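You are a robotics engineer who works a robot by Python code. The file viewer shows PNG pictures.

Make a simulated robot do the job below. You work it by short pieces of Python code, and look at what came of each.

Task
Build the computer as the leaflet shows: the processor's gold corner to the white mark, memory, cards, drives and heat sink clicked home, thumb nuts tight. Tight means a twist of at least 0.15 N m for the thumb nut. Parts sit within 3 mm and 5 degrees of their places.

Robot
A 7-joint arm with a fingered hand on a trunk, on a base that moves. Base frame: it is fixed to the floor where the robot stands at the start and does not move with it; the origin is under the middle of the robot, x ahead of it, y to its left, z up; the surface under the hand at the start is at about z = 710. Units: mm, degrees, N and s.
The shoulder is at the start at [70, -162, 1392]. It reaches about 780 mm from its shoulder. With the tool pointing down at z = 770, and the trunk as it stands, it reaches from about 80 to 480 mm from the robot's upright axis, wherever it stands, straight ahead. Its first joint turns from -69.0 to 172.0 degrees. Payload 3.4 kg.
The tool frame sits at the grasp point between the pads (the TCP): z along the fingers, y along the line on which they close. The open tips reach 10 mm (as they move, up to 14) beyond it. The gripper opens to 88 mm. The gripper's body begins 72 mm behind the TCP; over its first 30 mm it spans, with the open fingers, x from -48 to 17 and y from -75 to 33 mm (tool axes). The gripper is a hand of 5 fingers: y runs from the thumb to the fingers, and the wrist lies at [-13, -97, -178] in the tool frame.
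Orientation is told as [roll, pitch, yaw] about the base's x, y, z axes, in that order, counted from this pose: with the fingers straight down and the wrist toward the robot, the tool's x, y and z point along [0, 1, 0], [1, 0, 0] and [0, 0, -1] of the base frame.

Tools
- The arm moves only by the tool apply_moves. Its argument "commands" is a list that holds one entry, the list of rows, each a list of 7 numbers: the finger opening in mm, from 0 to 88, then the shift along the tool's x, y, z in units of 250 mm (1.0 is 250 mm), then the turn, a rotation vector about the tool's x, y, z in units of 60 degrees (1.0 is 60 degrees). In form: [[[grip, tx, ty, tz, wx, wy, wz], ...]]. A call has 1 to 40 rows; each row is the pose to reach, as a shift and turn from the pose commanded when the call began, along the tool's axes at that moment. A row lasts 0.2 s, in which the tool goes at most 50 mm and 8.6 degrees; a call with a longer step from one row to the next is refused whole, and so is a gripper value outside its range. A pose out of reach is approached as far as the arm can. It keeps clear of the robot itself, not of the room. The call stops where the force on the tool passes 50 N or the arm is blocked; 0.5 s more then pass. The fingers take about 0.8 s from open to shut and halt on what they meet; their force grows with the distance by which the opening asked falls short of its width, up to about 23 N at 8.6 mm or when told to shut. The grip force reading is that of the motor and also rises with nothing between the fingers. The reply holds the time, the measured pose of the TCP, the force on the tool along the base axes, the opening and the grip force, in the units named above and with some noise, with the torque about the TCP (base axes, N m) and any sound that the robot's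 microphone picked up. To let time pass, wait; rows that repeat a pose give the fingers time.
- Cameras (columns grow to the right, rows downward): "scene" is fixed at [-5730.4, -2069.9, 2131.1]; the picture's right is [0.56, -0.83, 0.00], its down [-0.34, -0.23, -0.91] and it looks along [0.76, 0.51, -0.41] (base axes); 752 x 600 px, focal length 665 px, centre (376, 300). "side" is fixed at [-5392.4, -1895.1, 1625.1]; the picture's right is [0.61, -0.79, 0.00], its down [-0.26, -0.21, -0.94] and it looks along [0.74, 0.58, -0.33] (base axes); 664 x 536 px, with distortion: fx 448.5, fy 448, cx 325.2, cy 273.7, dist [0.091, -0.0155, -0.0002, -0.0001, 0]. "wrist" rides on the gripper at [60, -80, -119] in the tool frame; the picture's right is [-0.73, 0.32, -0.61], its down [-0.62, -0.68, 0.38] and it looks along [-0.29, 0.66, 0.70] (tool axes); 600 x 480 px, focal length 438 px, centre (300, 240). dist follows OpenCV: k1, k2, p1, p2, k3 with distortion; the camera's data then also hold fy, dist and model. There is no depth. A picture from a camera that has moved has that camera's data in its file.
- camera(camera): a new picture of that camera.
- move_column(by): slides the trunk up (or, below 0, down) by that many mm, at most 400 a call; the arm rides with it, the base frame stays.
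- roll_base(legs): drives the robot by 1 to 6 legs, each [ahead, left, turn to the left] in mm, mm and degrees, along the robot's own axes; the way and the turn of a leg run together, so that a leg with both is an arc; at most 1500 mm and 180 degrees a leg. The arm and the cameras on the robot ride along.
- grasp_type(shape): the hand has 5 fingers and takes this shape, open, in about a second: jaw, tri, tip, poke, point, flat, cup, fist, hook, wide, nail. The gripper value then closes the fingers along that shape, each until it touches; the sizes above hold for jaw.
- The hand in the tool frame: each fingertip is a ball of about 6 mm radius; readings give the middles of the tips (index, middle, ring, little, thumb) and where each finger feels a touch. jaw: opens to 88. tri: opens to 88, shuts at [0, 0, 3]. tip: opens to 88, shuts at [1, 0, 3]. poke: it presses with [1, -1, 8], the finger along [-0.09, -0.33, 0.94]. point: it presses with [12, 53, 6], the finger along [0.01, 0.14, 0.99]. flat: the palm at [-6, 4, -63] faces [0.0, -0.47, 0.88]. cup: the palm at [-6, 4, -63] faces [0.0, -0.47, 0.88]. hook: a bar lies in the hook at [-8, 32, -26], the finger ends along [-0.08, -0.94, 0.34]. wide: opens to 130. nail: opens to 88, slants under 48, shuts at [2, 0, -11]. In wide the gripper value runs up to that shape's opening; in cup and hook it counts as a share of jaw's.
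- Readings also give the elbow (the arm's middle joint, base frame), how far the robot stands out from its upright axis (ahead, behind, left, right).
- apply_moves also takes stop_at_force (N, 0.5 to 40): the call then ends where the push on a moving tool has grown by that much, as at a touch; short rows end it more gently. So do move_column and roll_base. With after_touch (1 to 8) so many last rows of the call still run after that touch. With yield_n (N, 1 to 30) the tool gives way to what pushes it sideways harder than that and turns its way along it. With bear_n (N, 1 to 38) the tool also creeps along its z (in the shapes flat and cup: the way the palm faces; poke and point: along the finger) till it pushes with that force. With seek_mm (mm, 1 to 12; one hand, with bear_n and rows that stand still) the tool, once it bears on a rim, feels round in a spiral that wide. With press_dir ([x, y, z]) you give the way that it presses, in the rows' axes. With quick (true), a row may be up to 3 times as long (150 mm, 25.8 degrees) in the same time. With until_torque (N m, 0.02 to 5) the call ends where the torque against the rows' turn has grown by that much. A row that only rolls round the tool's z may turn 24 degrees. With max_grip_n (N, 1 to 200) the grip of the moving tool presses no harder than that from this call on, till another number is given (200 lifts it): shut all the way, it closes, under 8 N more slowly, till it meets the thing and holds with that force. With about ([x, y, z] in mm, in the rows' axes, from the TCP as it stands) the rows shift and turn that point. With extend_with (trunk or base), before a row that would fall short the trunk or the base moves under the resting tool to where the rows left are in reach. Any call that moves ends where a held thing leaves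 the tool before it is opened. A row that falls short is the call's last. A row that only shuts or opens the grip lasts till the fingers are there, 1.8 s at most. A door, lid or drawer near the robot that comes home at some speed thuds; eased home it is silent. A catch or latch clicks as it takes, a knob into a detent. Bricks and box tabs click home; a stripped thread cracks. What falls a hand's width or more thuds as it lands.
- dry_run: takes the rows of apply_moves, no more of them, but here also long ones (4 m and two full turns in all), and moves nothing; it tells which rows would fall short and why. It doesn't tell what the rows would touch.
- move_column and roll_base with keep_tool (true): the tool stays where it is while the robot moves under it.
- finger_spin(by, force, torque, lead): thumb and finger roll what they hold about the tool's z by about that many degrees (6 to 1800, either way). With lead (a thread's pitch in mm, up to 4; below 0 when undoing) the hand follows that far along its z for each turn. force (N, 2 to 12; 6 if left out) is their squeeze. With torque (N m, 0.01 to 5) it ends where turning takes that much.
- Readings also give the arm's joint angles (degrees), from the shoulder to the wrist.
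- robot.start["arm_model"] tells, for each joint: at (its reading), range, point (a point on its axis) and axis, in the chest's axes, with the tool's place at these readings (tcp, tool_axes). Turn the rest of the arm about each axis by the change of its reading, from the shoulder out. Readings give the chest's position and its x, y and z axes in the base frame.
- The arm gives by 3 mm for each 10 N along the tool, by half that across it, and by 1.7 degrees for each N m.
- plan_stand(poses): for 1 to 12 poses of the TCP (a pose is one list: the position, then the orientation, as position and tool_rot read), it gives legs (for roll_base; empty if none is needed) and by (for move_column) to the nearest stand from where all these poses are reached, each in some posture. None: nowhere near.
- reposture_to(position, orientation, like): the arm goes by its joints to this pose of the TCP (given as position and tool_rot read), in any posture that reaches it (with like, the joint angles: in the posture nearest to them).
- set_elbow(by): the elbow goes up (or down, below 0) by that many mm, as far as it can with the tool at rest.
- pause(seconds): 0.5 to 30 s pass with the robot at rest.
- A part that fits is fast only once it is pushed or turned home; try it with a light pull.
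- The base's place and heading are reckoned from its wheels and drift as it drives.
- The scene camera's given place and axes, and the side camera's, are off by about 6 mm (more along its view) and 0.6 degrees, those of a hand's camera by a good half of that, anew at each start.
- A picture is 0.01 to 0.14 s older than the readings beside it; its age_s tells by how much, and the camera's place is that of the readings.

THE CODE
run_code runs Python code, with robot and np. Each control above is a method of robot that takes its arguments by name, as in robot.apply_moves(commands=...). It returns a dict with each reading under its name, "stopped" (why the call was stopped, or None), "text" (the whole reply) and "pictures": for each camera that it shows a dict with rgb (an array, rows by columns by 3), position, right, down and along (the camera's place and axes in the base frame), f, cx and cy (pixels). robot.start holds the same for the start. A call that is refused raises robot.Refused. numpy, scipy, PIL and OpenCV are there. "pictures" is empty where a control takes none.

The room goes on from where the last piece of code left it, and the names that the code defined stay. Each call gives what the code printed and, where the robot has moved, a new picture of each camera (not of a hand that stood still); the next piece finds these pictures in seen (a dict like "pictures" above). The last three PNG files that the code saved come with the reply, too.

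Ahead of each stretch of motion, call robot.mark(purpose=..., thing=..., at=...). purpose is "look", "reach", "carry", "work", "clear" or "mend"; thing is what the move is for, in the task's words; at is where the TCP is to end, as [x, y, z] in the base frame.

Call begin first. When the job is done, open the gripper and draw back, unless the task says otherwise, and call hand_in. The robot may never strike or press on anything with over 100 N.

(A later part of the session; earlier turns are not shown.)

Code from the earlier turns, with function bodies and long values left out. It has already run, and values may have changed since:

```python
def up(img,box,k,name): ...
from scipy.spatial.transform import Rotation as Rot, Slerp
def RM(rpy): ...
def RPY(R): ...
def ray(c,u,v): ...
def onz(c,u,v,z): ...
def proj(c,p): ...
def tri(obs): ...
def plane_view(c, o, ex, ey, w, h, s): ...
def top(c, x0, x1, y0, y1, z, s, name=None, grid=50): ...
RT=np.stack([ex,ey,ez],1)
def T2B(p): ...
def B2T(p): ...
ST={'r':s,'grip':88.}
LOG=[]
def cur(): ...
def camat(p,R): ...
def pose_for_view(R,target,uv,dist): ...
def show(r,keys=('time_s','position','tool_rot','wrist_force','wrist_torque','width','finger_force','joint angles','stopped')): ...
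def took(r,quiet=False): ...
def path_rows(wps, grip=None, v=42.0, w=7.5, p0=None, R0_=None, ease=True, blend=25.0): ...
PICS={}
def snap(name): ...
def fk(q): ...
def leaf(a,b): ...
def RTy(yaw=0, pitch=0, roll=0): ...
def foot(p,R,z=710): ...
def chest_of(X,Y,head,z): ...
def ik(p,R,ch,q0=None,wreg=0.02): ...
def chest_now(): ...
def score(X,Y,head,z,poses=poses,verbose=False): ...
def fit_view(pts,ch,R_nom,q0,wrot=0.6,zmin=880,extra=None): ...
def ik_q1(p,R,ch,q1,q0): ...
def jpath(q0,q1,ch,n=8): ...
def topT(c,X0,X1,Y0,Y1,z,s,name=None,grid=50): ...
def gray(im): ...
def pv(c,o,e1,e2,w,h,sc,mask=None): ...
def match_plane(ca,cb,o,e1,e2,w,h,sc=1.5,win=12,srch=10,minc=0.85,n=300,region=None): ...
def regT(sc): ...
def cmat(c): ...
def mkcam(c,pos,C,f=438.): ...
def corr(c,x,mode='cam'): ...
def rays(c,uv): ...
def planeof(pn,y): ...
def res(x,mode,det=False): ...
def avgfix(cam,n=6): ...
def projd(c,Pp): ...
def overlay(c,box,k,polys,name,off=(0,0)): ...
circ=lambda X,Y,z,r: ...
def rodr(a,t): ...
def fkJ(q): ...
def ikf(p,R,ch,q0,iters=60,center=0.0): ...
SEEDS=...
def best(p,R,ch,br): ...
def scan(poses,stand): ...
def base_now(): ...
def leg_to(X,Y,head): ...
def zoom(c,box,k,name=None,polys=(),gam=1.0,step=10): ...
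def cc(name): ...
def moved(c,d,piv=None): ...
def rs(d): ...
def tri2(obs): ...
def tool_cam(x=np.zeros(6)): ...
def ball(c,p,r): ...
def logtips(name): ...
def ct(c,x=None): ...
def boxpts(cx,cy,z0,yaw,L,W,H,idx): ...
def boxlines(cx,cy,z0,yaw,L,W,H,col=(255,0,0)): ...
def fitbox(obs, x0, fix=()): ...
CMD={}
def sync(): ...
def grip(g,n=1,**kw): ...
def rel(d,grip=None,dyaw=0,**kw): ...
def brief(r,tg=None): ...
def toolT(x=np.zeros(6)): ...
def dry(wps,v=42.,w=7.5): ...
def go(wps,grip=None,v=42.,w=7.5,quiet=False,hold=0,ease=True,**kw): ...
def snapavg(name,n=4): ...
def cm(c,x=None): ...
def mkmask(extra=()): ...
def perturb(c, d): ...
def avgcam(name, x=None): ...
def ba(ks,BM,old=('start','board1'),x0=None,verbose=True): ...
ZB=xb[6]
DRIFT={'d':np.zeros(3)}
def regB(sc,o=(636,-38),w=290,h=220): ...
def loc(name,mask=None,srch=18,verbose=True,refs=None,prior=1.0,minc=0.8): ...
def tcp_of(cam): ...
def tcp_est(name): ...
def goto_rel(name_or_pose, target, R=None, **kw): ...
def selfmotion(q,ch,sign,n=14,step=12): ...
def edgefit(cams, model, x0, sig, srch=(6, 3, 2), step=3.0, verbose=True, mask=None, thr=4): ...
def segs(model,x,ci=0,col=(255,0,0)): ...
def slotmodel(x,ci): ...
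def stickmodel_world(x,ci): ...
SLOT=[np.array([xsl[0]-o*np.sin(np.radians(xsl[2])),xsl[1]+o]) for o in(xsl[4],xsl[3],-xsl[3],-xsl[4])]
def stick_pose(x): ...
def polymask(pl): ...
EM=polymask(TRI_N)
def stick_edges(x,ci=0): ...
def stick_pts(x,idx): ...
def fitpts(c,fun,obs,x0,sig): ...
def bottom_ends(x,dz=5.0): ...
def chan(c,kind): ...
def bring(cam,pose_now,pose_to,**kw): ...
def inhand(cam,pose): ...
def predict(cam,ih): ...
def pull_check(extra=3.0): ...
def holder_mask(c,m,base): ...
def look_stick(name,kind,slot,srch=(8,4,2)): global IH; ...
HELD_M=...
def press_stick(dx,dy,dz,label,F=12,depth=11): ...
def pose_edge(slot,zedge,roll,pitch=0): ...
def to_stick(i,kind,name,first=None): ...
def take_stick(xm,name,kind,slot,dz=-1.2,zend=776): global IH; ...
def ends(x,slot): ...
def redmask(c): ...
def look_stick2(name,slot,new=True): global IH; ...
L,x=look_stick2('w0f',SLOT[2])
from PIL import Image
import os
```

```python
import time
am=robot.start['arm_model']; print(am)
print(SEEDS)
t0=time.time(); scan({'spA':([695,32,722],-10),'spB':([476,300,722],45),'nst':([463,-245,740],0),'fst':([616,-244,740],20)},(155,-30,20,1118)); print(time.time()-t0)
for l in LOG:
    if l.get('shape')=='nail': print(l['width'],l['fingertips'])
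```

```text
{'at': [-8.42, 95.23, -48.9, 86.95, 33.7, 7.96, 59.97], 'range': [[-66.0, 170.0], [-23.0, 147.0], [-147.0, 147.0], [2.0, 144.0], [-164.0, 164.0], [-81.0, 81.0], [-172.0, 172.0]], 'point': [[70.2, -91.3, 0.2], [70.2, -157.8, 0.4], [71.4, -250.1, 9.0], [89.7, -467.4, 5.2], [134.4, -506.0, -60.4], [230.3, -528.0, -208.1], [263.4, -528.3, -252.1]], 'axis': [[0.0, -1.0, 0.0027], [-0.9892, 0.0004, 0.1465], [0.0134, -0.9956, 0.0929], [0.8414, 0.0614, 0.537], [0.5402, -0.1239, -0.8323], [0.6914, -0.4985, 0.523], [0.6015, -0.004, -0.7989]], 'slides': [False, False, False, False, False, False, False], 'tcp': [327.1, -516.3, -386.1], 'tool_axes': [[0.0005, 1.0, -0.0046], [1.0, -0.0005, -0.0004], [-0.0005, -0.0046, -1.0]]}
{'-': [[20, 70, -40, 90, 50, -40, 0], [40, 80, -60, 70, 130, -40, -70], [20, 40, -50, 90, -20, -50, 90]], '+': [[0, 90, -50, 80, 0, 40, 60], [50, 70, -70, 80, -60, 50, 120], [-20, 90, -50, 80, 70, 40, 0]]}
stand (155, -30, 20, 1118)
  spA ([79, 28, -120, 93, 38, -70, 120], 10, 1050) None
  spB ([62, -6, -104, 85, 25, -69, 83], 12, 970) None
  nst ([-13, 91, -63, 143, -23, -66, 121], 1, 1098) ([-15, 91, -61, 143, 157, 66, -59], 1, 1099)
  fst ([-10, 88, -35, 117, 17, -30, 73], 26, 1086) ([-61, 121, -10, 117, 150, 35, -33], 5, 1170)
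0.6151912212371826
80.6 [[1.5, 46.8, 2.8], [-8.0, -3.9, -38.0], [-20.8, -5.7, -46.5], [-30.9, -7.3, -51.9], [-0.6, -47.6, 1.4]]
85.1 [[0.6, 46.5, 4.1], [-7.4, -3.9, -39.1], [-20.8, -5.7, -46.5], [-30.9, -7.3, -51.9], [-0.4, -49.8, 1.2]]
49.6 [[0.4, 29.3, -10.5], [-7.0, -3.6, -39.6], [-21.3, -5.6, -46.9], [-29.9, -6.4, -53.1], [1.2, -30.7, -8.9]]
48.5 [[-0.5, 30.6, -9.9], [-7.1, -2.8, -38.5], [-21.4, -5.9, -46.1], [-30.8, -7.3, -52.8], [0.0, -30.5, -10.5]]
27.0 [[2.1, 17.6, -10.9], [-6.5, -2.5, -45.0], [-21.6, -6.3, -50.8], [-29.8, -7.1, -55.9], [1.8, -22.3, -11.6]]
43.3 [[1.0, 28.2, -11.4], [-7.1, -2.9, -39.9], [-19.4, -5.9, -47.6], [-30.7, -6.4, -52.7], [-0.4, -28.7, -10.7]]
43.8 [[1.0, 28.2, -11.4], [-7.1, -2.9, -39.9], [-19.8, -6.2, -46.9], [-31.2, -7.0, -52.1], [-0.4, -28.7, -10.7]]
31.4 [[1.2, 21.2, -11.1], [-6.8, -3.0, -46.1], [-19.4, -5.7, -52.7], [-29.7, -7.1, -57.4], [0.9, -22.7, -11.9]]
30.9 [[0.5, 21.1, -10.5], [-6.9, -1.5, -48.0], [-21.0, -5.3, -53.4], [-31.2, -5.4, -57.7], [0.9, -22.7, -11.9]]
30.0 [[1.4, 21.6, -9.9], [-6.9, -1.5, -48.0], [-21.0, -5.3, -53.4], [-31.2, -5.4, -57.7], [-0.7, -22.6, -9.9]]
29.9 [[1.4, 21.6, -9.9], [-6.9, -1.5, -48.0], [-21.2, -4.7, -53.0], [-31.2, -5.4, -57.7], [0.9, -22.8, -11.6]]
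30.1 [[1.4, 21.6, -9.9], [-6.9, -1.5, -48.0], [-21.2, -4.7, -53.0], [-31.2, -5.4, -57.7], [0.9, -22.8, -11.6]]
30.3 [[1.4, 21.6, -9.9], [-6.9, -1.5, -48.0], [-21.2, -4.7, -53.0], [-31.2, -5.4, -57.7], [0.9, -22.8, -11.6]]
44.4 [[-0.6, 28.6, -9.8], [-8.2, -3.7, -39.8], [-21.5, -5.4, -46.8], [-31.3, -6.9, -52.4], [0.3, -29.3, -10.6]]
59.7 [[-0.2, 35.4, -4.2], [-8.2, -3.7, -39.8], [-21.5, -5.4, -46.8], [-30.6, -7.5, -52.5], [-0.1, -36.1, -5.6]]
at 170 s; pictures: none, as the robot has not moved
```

```python
AX=np.array(am['axis']);AX/=np.linalg.norm(AX,axis=1)[:,None];PT=np.array(am['point']);AT=np.array(am['at']);RG=np.array(am['range'])
Sh=PT[1];Wr=PT[5];R0t=np.array(am['tool_axes']).T; u_,s_,v_=np.linalg.svd(R0t);R0t=u_@v_; Wtool=R0t.T@(Wr-np.array(am['tcp']))
def rv(a,th):
    a=np.asarray(a);K=np.array([[0,-a[2],a[1]],[a[2],0,-a[0]],[-a[1],a[0],0]]);th=np.asarray(th)[...,None,None]
    return np.eye(3)+np.sin(th)*K+(1-np.cos(th))*(K@K)
def pk1(a,p,q):
    pp=p-(p@a)[...,None]*a;qq=q-(q@a)[...,None]*a
    return np.arctan2(np.cross(pp,qq)@a,(pp*qq).sum(-1))
def dec(R,a1,a2,a3):
    q=R@a3;p=np.broadcast_to(a3,q.shape);c=a1@a2;al=(c*(p@a2)-q@a1)/(c*c-1);be=(c*(q@a1)-p@a2)/(c*c-1);n=np.cross(a1,a2)
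    g=np.sqrt(np.clip((1-al**2-be**2-2*al*be*c)/(n@n),0,None));out=[]
    for s in(1,-1):
        z=al[...,None]*a1+be[...,None]*a2+s*g[...,None]*n;t2=pk1(a2,p,z);t1=pk1(a1,z,q)
        M=np.swapaxes(rv(a1,t1)@rv(a2,t2),-1,-2)@R;e=np.cross(a3,[0.3,0.5,0.8]);t3=pk1(a3,np.broadcast_to(e,q.shape),M@e);out.append(np.stack([t1,t2,t3],-1))
    return out
q4s=np.linspace(RG[3,0]+12,RG[3,1],200);W4=PT[3]+(rv(AX[3],np.radians(q4s-AT[3]))@(Wr-PT[3]));D4=np.linalg.norm(W4-Sh,axis=1)
PHI=np.radians(np.arange(0,360,6.))
def aik(p,R,ch,zmin=880):
    cp,Rc=ch;pl=Rc.T@(np.asarray(p)-cp);Rl=Rc.T@R;w=pl+Rl@Wtool-Sh;d=np.linalg.norm(w)
    if d>D4.max() or d<D4.min(): return np.zeros((0,9))
    i=D4.argmax();q4=np.interp(-d,-D4[i:],q4s[i:]);R4=rv(AX[3],np.radians(q4-AT[3]));w0=PT[3]+R4@(Wr-PT[3])-Sh
    u=w/d;v=w0/np.linalg.norm(w0);k=np.cross(v,u);Ra=rv(k/np.linalg.norm(k),np.arctan2(np.linalg.norm(k),u@v));R123=rv(u,PHI)@Ra
    Rw=np.swapaxes(R123@R4,-1,-2)@Rl@R0t.T;ez_=(cp+(Sh+R123@(PT[3]-Sh))@Rc.T)[:,2];o=[]
    for a in dec(R123,*AX[:3]):
        for b in dec(Rw,*AX[4:]):
            q=np.c_[np.degrees(a)+AT[:3],np.full(len(PHI),q4),np.degrees(b)+AT[4:]];q=(q+180)%360-180
            m=np.minimum(q-RG[:,0],RG[:,1]-q).min(1);o.append(np.c_[q,m,ez_])
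    o=np.vstack(o);return o[(o[:,7]>0)&(o[:,8]>zmin)]
def abest(pT,yaw,ch,br=None):
    o=aik(T2B(pT),RTy(yaw) if np.isscalar(yaw) else yaw,ch)
    if br: o=o[(o[:,5]<0)==(br=='-')]
    return o[o[:,7].argmax()] if len(o) else None
t0=time.time();print(abest([616,-244,740],20,chest_of(155,-30,20,1118)),time.time()-t0)
print(abest([537,-286,762],90,chest_now(),'-'),ST['r']['joint angles'])
def table(poses,stand,br='-'):
    ch=chest_of(*stand) if len(stand)==4 else stand
    for k,(p,ys) in poses.items():
        print(' ',k,*[f"{y}:{'--' if (b:=abest(p,y,ch,br)) is None else int(b[7])}" for y in ys])
def score(poses,stand,br='-'):
    ch=chest_of(*stand);s=[]
    for k,(p,ys) in poses.items():
        s.append(max([-1 if (b:=abest(p,y,ch,br)) is None else b[7] for y in ys]))
        if s[-1]<0: return -1
    return min(s)
def search(poses,Xs=(155,),Ys=range(-550,101,50),Hs=range(-60,76,15),Zs=(1050,1118,1180),n=8,br='-'):
    o=sorted([(round(score(poses,(X,Y,H,Z),br)),X,Y,H,Z) for X in Xs for Y in Ys for H in Hs for Z in Zs],reverse=True); print(o[:n]); return o
G4={'spB':([476,300,722],[30,60,90,120]),'spA':([695,32,722],[-30,-10,10]),'nst':([463,-245,740],[-60,-30,0,30,60,90]),'fst':([616,-244,740],[0,30,60,90])}
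t0=time.time();o=search(G4);print(time.time()-t0)
```

```text
[  -7.85085085   87.81312205  -37.00043818  117.17657776   16.59202361  -29.64619206   73.8331535    26.82342224 1087.46395233] 0.007689476013183594
[  79.00714813   47.21967674 -113.12508972  111.18468721   46.19790171  -31.24263517   37.31487211   32.81531279 1061.97669489] [30.7, 42.5, -49.0, 111.5, 50.3, -58.3, 0.6]
[(30, 155, 50, 15, 1180), (29, 155, 100, 15, 1180), (27, 155, 100, 0, 1118), (27, 155, 100, 0, 1050), (26, 155, 100, 0, 1180), (26, 155, 50, 15, 1118), (25, 155, 100, 15, 1050), (25, 155, 0, 15, 1118)]
12.338773727416992
at 170 s; pictures: none, as the robot has not moved
```

```python
G5={'hs':([760,-543,800],[95]),'hsb':([539,-244,818],[90]),'hsb2':([539,-244,860],[90])}
G5b={'hs':([760,-543,800],[5]),'hsb':([539,-244,818],[0]),'hsb2':([539,-244,860],[0])}
G6={'n1':([595,168,720],[-30,0,30,60,90]),'n2':([470,70,720],[-30,0,30,60,90]),'nn':([463,-245,748],[-60]),'nn2':([463,-245,748],[-100]),'nf':([616,-244,748],[110]),'nf2':([616,-244,748],[75])}
G6n={k:G6[k] for k in('n2','nn','nn2')}; G6f={k:G6[k] for k in('n1','nf','nf2')}
t0=time.time()
for nm,G in (('G4+5',{**G5,**G4}),('G4+5b',{**G5b,**G4}),('G5',G5),('G6',G6),('G6n',G6n),('G6f',G6f)):
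    print(nm);search(G,Zs=(1080,1180),Ys=range(-550,151,70),n=6)
print('G6n+');search(G6n,Zs=(1080,1180),Ys=range(-550,151,70),n=6,br='+')
print(time.time()-t0)
```

```text
G4+5
[(-1, 155, 150, 75, 1180), (-1, 155, 150, 75, 1080), (-1, 155, 150, 60, 1180), (-1, 155, 150, 60, 1080), (-1, 155, 150, 45, 1180), (-1, 155, 150, 45, 1080)]
G4+5b
[(-1, 155, 150, 75, 1180), (-1, 155, 150, 75, 1080), (-1, 155, 150, 60, 1180), (-1, 155, 150, 60, 1080), (-1, 155, 150, 45, 1180), (-1, 155, 150, 45, 1080)]
G5
[(33, 155, -550, 45, 1180), (31, 155, -550, 30, 1180), (30, 155, -550, 45, 1080), (29, 155, -550, 30, 1080), (27, 155, -480, 30, 1180), (27, 155, -550, 60, 1180)]
G6
[(11, 155, 10, 45, 1180), (10, 155, 80, 30, 1180), (10, 155, 80, 15, 1180), (7, 155, 10, 30, 1180), (6, 155, 80, 45, 1180), (6, 155, -60, 60, 1180)]
G6n
[(23, 155, 150, 60, 1180), (19, 155, 150, 75, 1180), (18, 155, 150, 15, 1180), (18, 155, 80, 75, 1180), (17, 155, 150, 45, 1180), (15, 155, 150, 30, 1180)]
G6f
[(35, 155, -130, 30, 1180), (31, 155, -200, 45, 1180), (29, 155, -60, 30, 1180), (29, 155, -130, 30, 1080), (29, 155, -270, 45, 1180), (28, 155, -130, 45, 1080)]
G6n+
[(13, 155, 150, 75, 1080), (11, 155, 150, 75, 1180), (9, 155, 150, 60, 1080), (9, 155, 150, 0, 1080), (9, 155, 80, 75, 1080), (8, 155, 150, 45, 1080)]
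19.37196969985962
at 170 s; pictures: none, as the robot has not moved
```

```python
SL=(155,40,15)
table({**G4,'hov':([690,35,890],[-10,0,10])},(*SL,1178))
def at_stand(pT,yaw,stand):
    # pose now that becomes (pT,yaw) once the base is at stand
    X,Y,H=base_now(); a=np.radians(H-stand[2]); d=np.array(pT[:2])-stand[:2]
    q=np.array([[np.cos(a),-np.sin(a)],[np.sin(a),np.cos(a)]])@d+[X,Y]; return np.array([*q,pT[2]]),yaw+H-stand[2]
print(at_stand([680,30,885],0,SL))
robot.mark(purpose='clear',thing='memory (second white stick)',at=(CMD['p']+[0,0,60]).tolist())
r=robot.move_column(by=60); took(r,True); brief(r); sync()
p,yw=at_stand([680,30,885],0,SL)
dry([(T2B(p),RTy(yw))])
```

```text
spB 30:11 60:26 90:30 120:25
  spA -30:14 -10:20 10:31
  nst -60:6 -30:15 0:20 30:28 60:20 90:21
  fst 0:39 30:49 60:44 90:25
  hov -10:13 0:17 10:22
(array([ 621.03918456, -304.35039992,  885.        ]), np.float64(25.269074219934815))
t=171.0 T=[538.0, -287.2, 820.8] rot=[0.1, -2.5, 90.4] F=[0.5, 0.3, 0.7] M=[0.01, -0.01, 0.0] w=10.2 ff=0.1 q=[31, 42, -49, 112, 50, -58, 1]
every row is in reach
at 171 s; pictures: scene, wrist, side
```

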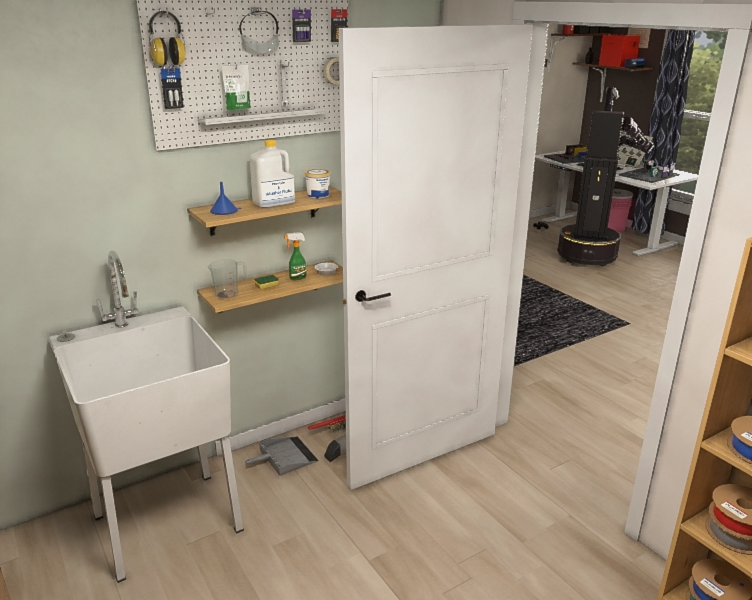

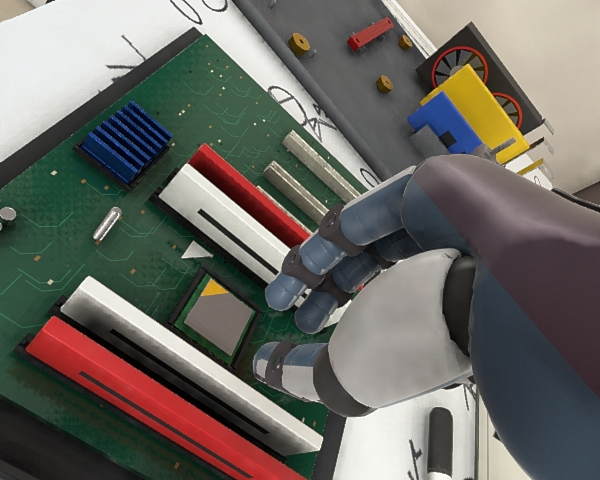

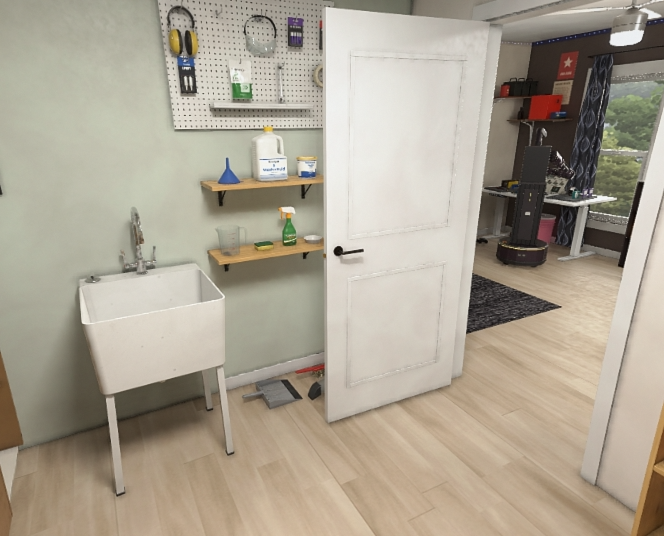

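```python
snapavg('ov1'); Lov1=loc('ov1')
robot.mark(purpose='reach',thing='spacer',at=T2B([695,32,724]).tolist())
go([(T2B(p),RTy(yw),26)],hold=1)
snapavg('ov2'); Lov2=loc('ov2')
Image.fromarray(PICS['ov2']['rgb']).resize((1200,960),Image.LANCZOS).save('a.png')
leg=leg_to(*SL); print(leg)
r=robot.roll_base(legs=[leg]); took(r,True); brief(r); sync(); print(base_now())
snapavg('sa0');
```

```text
loc ov1 n 366 / 366 d [-0.64  0.41  1.14 -0.06 -0.03 -0.03] res 0.07
t=173.6 T=[621.9, -305.3, 888.1] rot=[-0.1, -0.1, 25.2] F=[0.4, -0.4, -0.6] M=[0.01, 0.01, 0.01] w=23.9 ff=0.1 q=[75, 47, -94, 116, 36, -81, 92] err=[0.9, -0.8, 3.1]
loc ov2 n 87 / 87 d [-0.36 -0.39  0.27 -0.08 -0.03 -0.02] res 0.15
[273.30120472553335, 493.65489335987695, -25.269074219934815]
t=176.7 T=[679.4, 32.8, 886.5] rot=[-0.2, 0.0, 0.5] F=[-0.3, -0.1, 0.0] M=[0.03, -0.01, -0.04] w=23.9 ff=0.1 q=[75, 47, -94, 116, 36, -81, 92]
(np.float64(152.78946186879688), np.float64(41.80753929428848), np.float64(15.269074219934815))
at 177 s; pictures: scene, wrist, side, a.png
```

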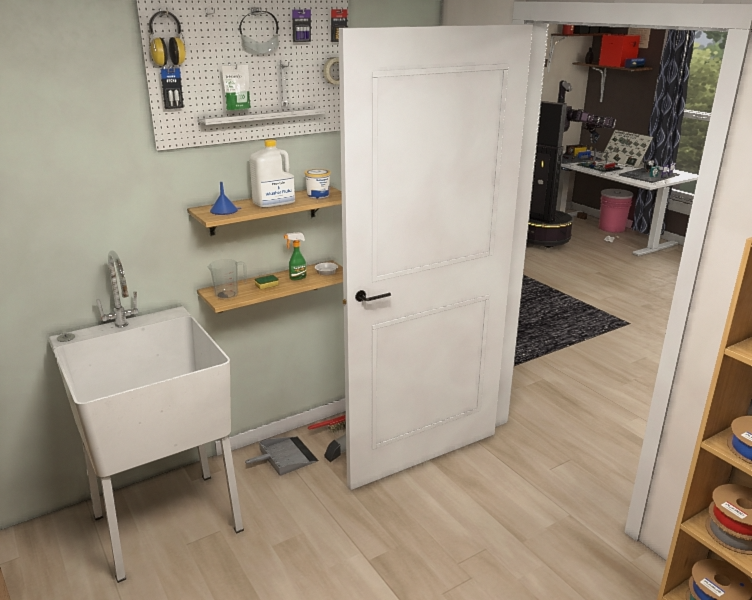

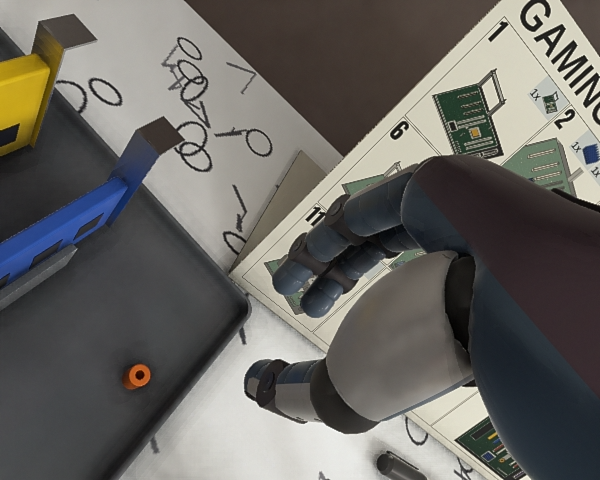

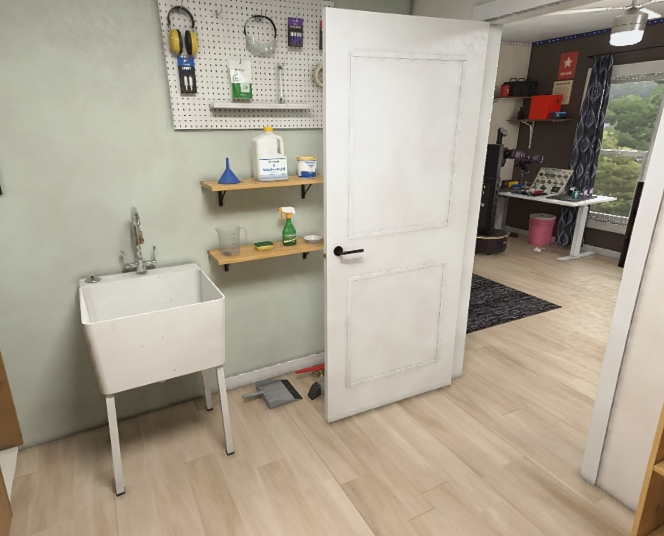

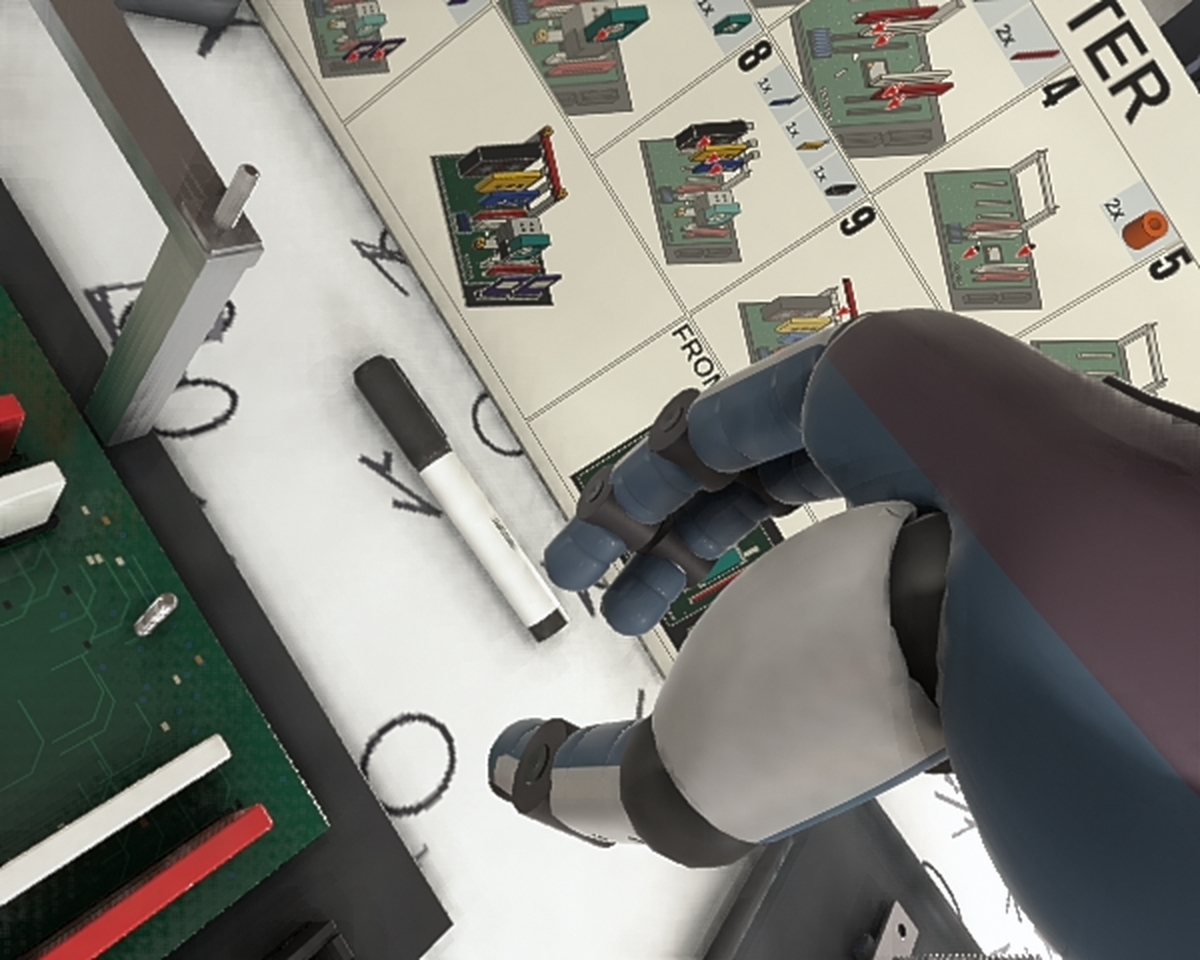

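```python
C=avgcam('sa0'); zoom(C,(110,350,170,405),12,'a.png',gam=0.7)
M1=moved(avgcam('matL1'),(-3.6,-1.3,0.19),T2B([540,-200,0])); zoom(M1,(190,290,240,335),12,'b.png',gam=0.7)
```

```text
at 177 s; pictures: a.png, b.png
```

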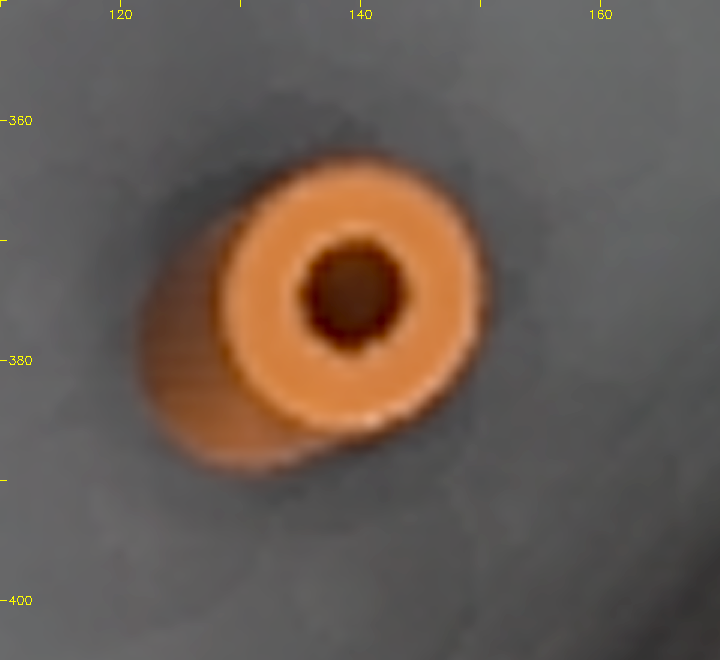

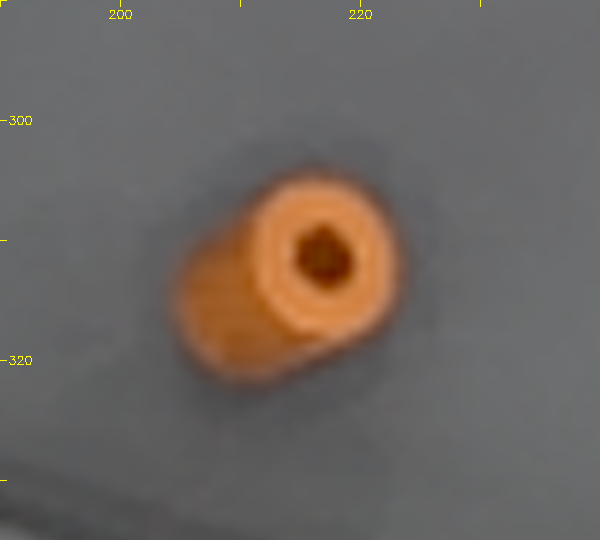

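```python
ZT=714.4
def cyl_R(x): return Rot.from_euler('YX',[x[3],x[4]],degrees=True).as_matrix()
def cyl_model(cams,n=20,hole=True,bottom=True,top=True):
    def model(x,ci):
        o=np.array(x[:3]);R=cyl_R(x);r=x[5]/2;cp=R.T@(B2T(cams[ci]['position'])-o);a0=np.arctan2(cp[1],cp[0]);da=np.arccos(min(1,r/np.hypot(*cp[:2])))
        P=lambda rr,a,z:T2B(o+R@np.array([rr*np.cos(a),rr*np.sin(a),z]));out=[]
        A=a0+np.linspace(0,2*np.pi,n+1);k=2/(1+np.cos(np.pi/n))
        if top: out+=[(P(r*k,A[i],0),P(r*k,A[i+1],0)) for i in range(n)]
        if hole: out+=[(P(x[7]/2*1.017,a,0),P(x[7]/2*1.017,a+np.pi/6,0)) for a in np.arange(12)*np.pi/6]
        B=a0+np.linspace(-da,da,n//2+1)
        if bottom: out+=[(P(r*k,B[i],-x[6]),P(r*k,B[i+1],-x[6])) for i in range(n//2)]
        out+=[(P(r,a0+s*da,-0.5),P(r,a0+s*da,-x[6]+0.5)) for s in(1,-1)]
        return out
    return model
for cam,uv in((C,(139.5,374.4)),(M1,(217,311.4))):
    p=B2T(onz(cam,*uv,ZT+16)); m=cyl_model([cam])
    def m2(y,ci): return m([y[0],y[1],ZT+y[3],0,0,y[2],y[3],y[4]],ci)
    y=edgefit([cam],m2,[p[0],p[1],14,16,5.8],[3,3,2,4,1],srch=(2,2,1.5))
    if cam is C: yA=y; zoom(C,(110,350,170,405),12,'a.png',gam=0.7,polys=segs(m2,y,col=(0,255,255)))
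```

```text
edgefit [690.93  37.84  13.08  13.48   5.34] n 87 med 0.04
edgefit [691.81  34.19  13.08  13.31   5.06] n 88 med 0.05
at 177 s; pictures: a.png
```

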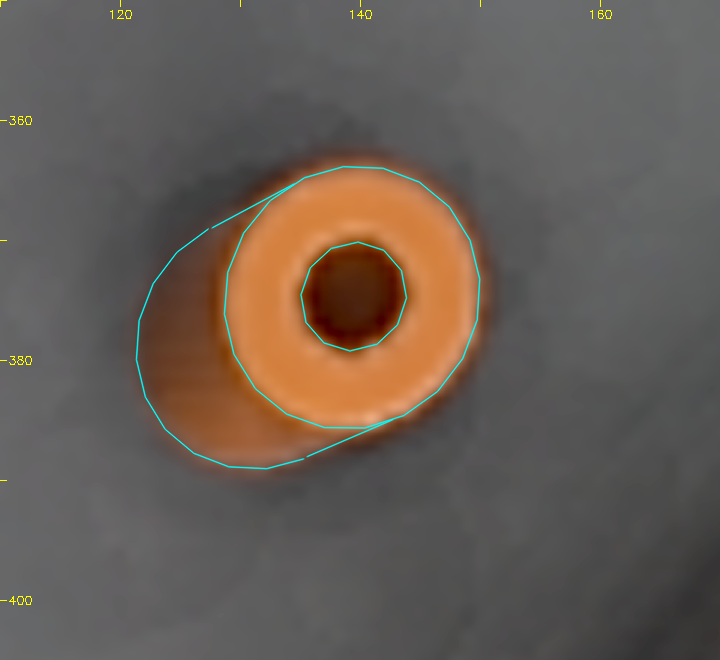

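```python
robot.mark(purpose='reach',thing='spacer',at=T2B([691,38,726]).tolist())
go([(T2B([691,38,830]),RTy(-15),26),(T2B([691,38,748]),RTy(-15),26)],v=36,hold=2)
def fit_cyl(name,p0,D=13.1,H=13.4,d=5.4,z=None,cam=None,sigz=0.7,srch=(10,5,2),box=50,em=None,tilt=0,kind='yellow',hole=True,bottom=True):
    C=avgcam(name) if cam is None else cam; C['emask']=EM if em is None else em
    m=cyl_model([C],hole=hole,bottom=bottom); x0=[p0[0],p0[1],ZT+H if z is None else z,0,0,D,H,d]
    x=edgefit([chan(C,kind)],m,x0,[4,4,sigz,tilt,tilt,0,0,0],srch=srch[:1],verbose=False)
    x=edgefit([C],m,[*x[:2],x0[2],*x[3:]],[4,4,sigz,tilt,tilt,0,0,0],srch=srch[1:])
    u,v=proj(C,T2B(x[:3])).astype(int); zoom(C,(u-box,v-box+10,u+box,v+box+10),int(450/box),'a.png',gam=0.7,polys=segs(m,x,col=(0,255,255)))
    return C,x
snapavg('sa1'); C,xs=fit_cyl('sa1',yA[:2]); print(B2T(tcp_est('sa1')[0]))
```

```text
t=178.5 T=[691.3, 37.7, 749.3] rot=[-0.1, -0.2, -14.8] F=[0.9, 0.0, 0.1] M=[-0.03, -0.0, 0.02] w=23.9 ff=0.0 q=[73, 30, -118, 92, 31, -70, 121] err=[0.3, -0.3, 1.3]
   | mean force: [0.0, 0.34, -0.37]
edgefit [691.09  37.39 728.35   0.     0.    13.1   13.4    5.4 ] n 34 med 0.21
[690.69057914  38.66852867 749.56588228]
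at 179 s; pictures: scene, wrist, side, a.png
```

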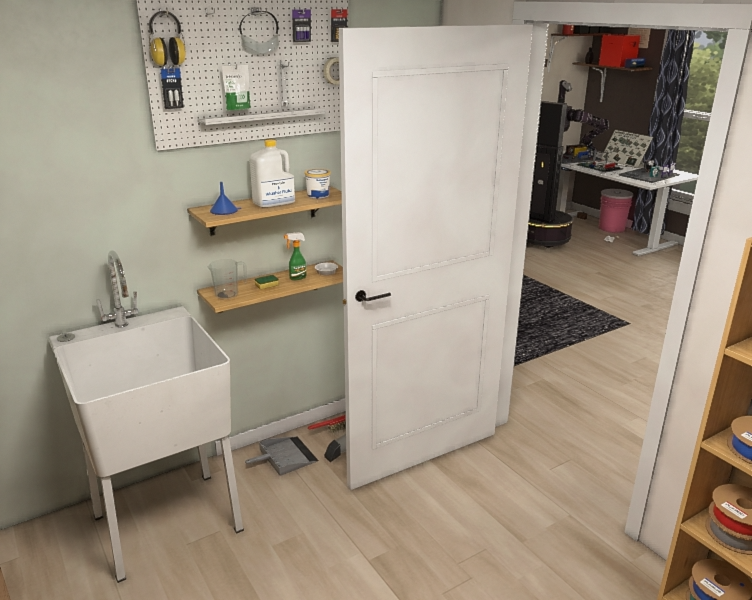

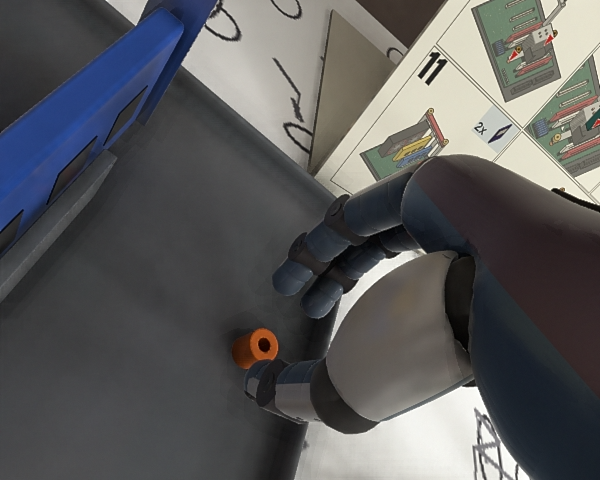

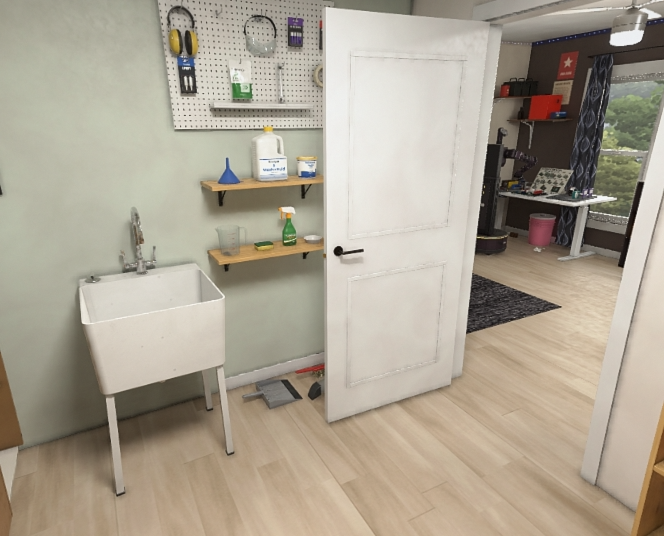

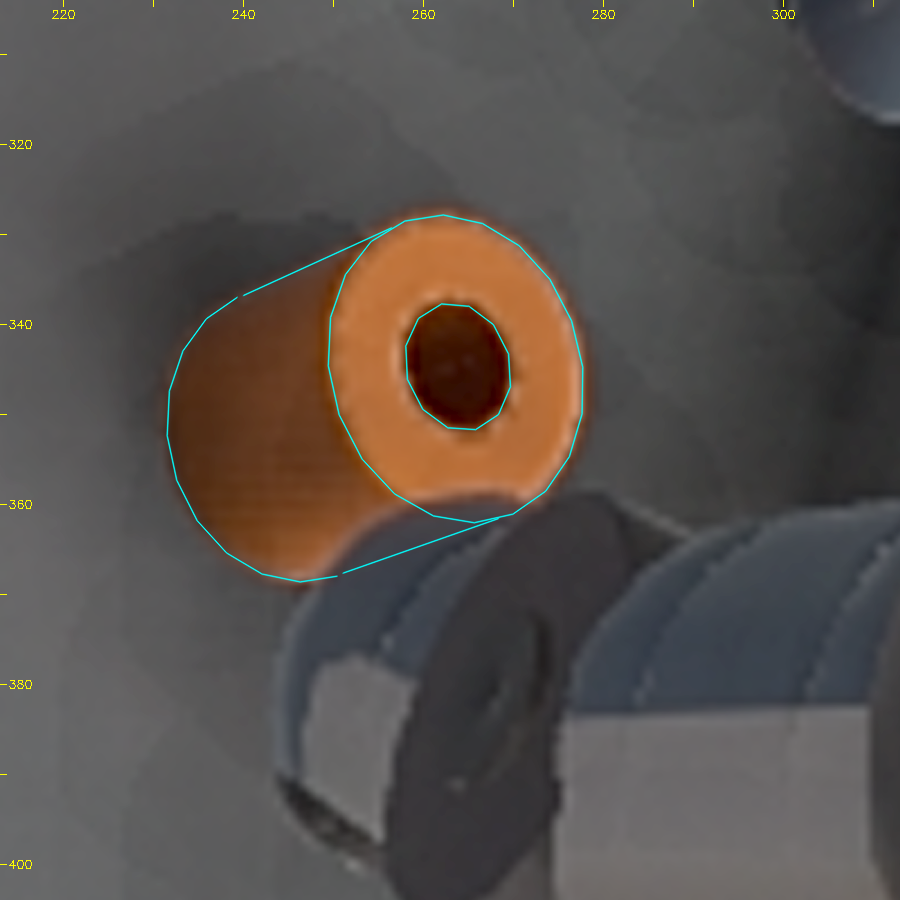

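```python
yd=np.array([np.cos(np.radians(-15)),np.sin(np.radians(-15))])
tg=xs[:2]-1.0*yd
goto_rel('sa1',[*tg,726.6],RTy(-15),grip=22,v=8,stop_at_force=3,hold=1)
r=grip(0,n=2,max_grip_n=6)
print(r['fingertips'])
snapavg('sa2'); C,xs2=fit_cyl('sa2',xs[:2],em=np.full((480,600),255,np.uint8),tilt=3,srch=(5,3,2)); print(B2T(tcp_est('sa2')[0]))
```

```text
t=180.0 T=[689.9, 37.6, 727.2] rot=[-0.1, 0.4, -15.3] F=[-0.3, -0.9, -0.2] M=[0.01, -0.03, -0.03] w=21.6 ff=0.2 q=[70, 29, -118, 88, 30, -68, 121] err=[-0.5, 0.6, 2.2]
t=181.3 T=[689.9, 37.6, 727.3] rot=[-0.1, 0.4, -15.3] F=[0.7, -0.9, 0.1] M=[0.05, 0.02, -0.03] w=4.8 ff=6.2 q=[70, 29, -118, 88, 30, -68, 121]
   | mean force: [0.2, 0.07, 0.21]
   | touch: [[4.9, 5.9, 2.8], [-5.0, 7.3, 3.0], -, -, [1.8, -2.6, 3.5]]
[[8.1, 9.3, 3.9], [-7.2, 9.7, 2.9], [-20.9, -6.1, -49.0], [-30.1, -5.8, -54.7], [1.4, -8.4, 1.8]]
edgefit [690.8   39.19 727.24 -13.76 -14.56  13.1   13.4    5.4 ] n 66 med 0.64
[690.1742441   37.04136799 727.74437065]
at 181 s; pictures: scene, wrist, side, a.png
```

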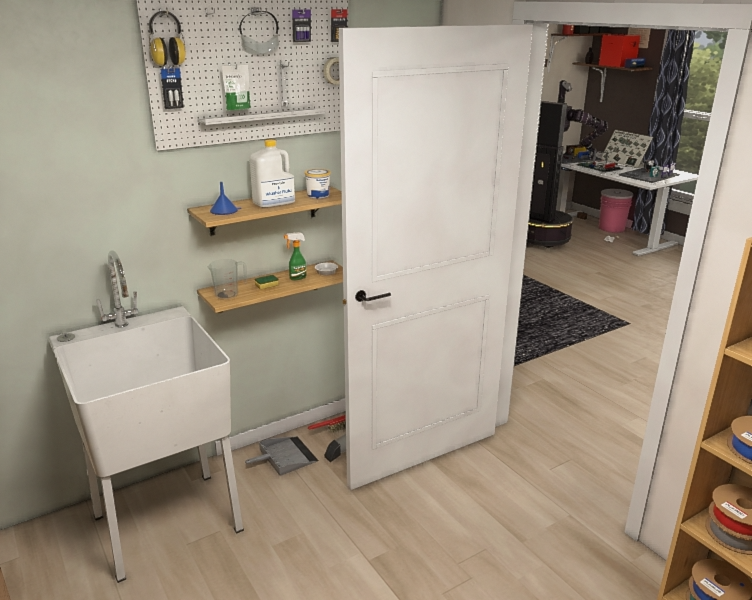

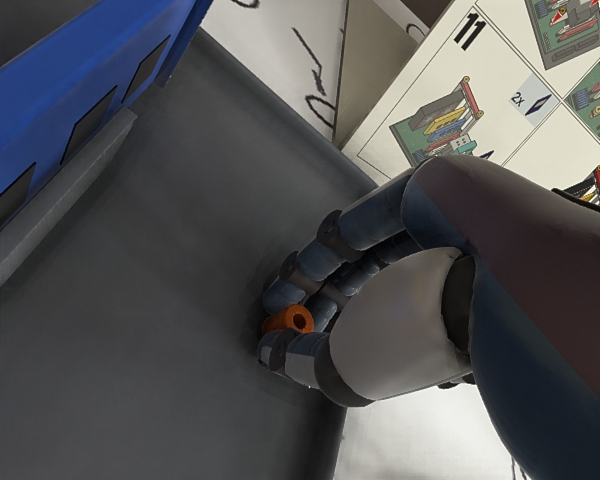

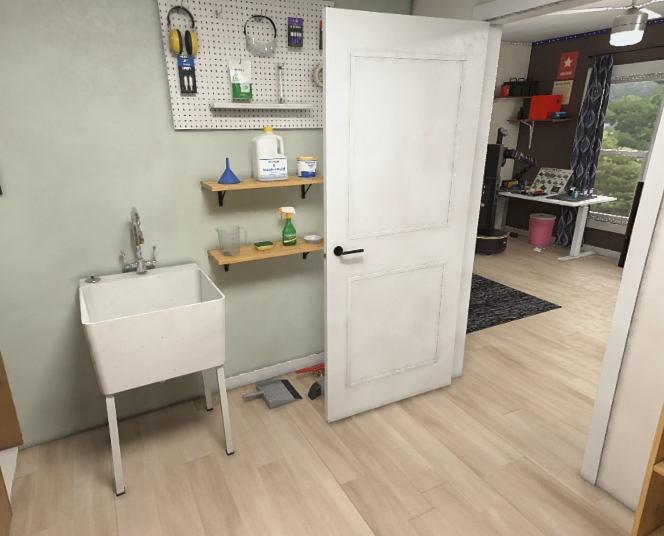

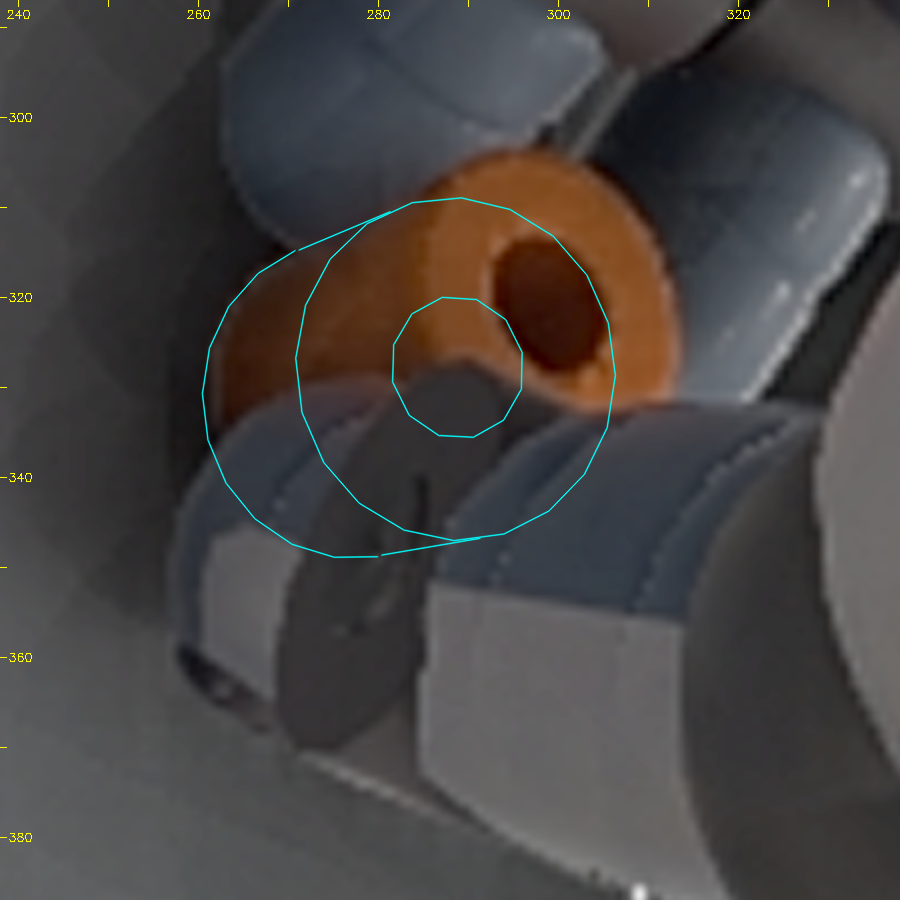

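```python
THUMB=[(250,345),(262,333),(272,326.5),(283,326),(288,324),(295,327),(304,330),(330,329),(330,400),(250,400)]
EMT=polymask(THUMB)
def held_cyl(name,cam,uv,D=13.1,H=13.4,d=5.4,zt=0,em=None,tilt=8,sigz=1.5,**kw):
    pa,Ra=tcp_of(cam); z=B2T(pa)[2]+zt; p=B2T(onz(cam,*uv,z))
    C,x=fit_cyl(name,p,D,H,d,z=z,cam=cam,em=EMT if em is None else em,tilt=tilt,sigz=sigz,**{'srch':(4,3,2,1.5),**kw})
    R=cyl_R(x); bot=x[:3]-R[:,2]*H
    print('top in tool',(Ra.T@(T2B(x[:3])-pa)).round(2),'bottom',(Ra.T@(T2B(bot)-pa)).round(2),'axis in tool',np.degrees(Ra.T@RT@R[:,2])[:2].round(1),'bottom T',bot.round(2))
    return x,bot
xs2,bot=held_cyl('sa2',avgcam('sa2'),(298.7,320.7),zt=0.5)
```

```text
edgefit [692.17  38.65 732.33   4.61   1.19  13.1   13.4    5.4 ] n 59 med 0.23
top in tool [ 2.07  1.47 -4.6 ] bottom [2.08 0.44 8.76] axis in tool [-0.   4.4] bottom T [691.09  38.93 718.98]
at 181 s; pictures: a.png
```

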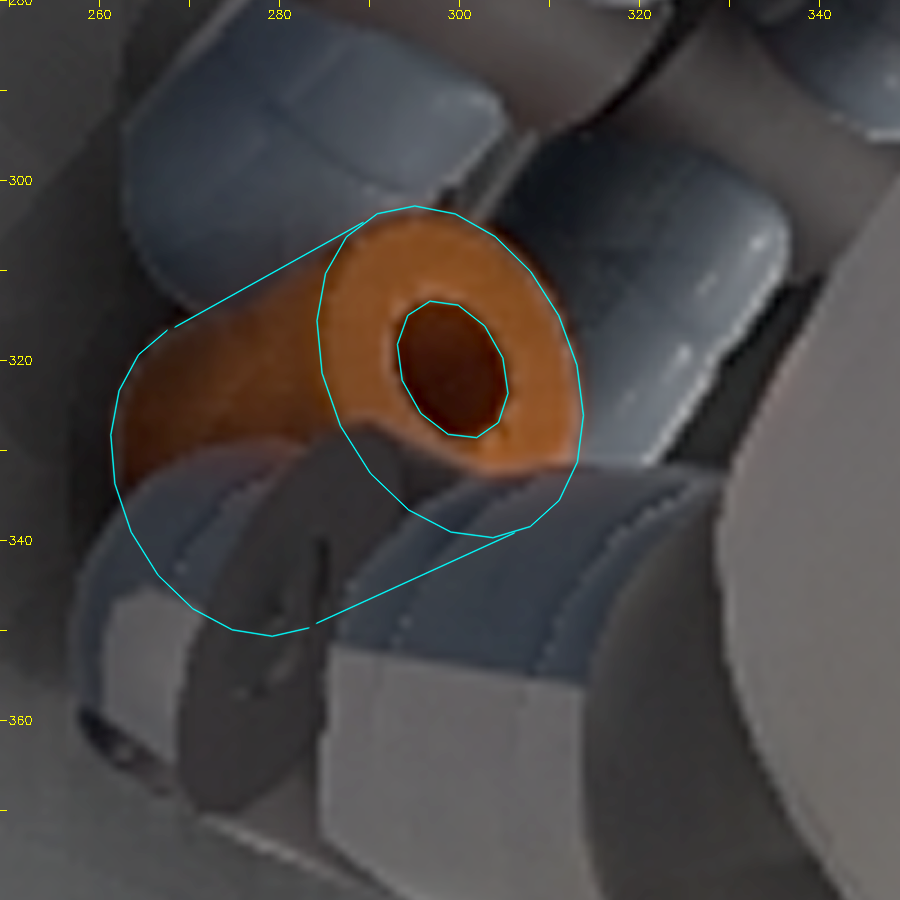

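```python
FST=np.array([615.7,-243.9]); NST=np.array([462.7,-244.8])
DRIFT['d']=(0.9,-3.6,0)
robot.mark(purpose='carry',thing='spacer',at=T2B([615,-241,745]).tolist())
p=B2T(CMD['p'])
go([(T2B([p[0],p[1],745]),None),(T2B([p[0],p[1]+3,850]),RTy(-10)),(T2B([675,0,872]),RTy(0)),(T2B([620,-200,872]),RTy(55)),(T2B([612,-241,840]),RTy(70)),(T2B([613,-241,780]),RTy(70))],v=40,hold=2)
snapavg('sa3'); HELD_SP=[(250,290),(320,290),(330,400),(250,400)]
L=loc('sa3',mkmask([HELD_M[:0] or HELD_SP]),prior=4)
zoom(L,(200,270,340,400),7,'b.png',gam=0.7,polys=[([T2B([*FST,ZB]),T2B([*FST,754])],(255,0,0))])
```

```text
t=185.4 T=[610.4, -244.5, 782.4] rot=[-0.1, -0.3, 70.1] F=[0.4, -0.0, -0.1] M=[0.01, -0.04, 0.01] w=4.5 ff=5.8 q=[75, 83, -120, 86, 149, -33, -97] err=[-2.6, -3.5, 2.4]
   | mean force: [0.12, -0.45, 0.04]
   | touch: [[5.0, 5.3, 2.3], [-5.4, 6.1, 3.7], -, -, [1.1, -3.8, 3.7]]
loc sa3 n 206 / 206 d [ 0.36  0.09  0.08 -0.04  0.11  0.08] res 0.17
at 185 s; pictures: scene, wrist, side, b.png
```

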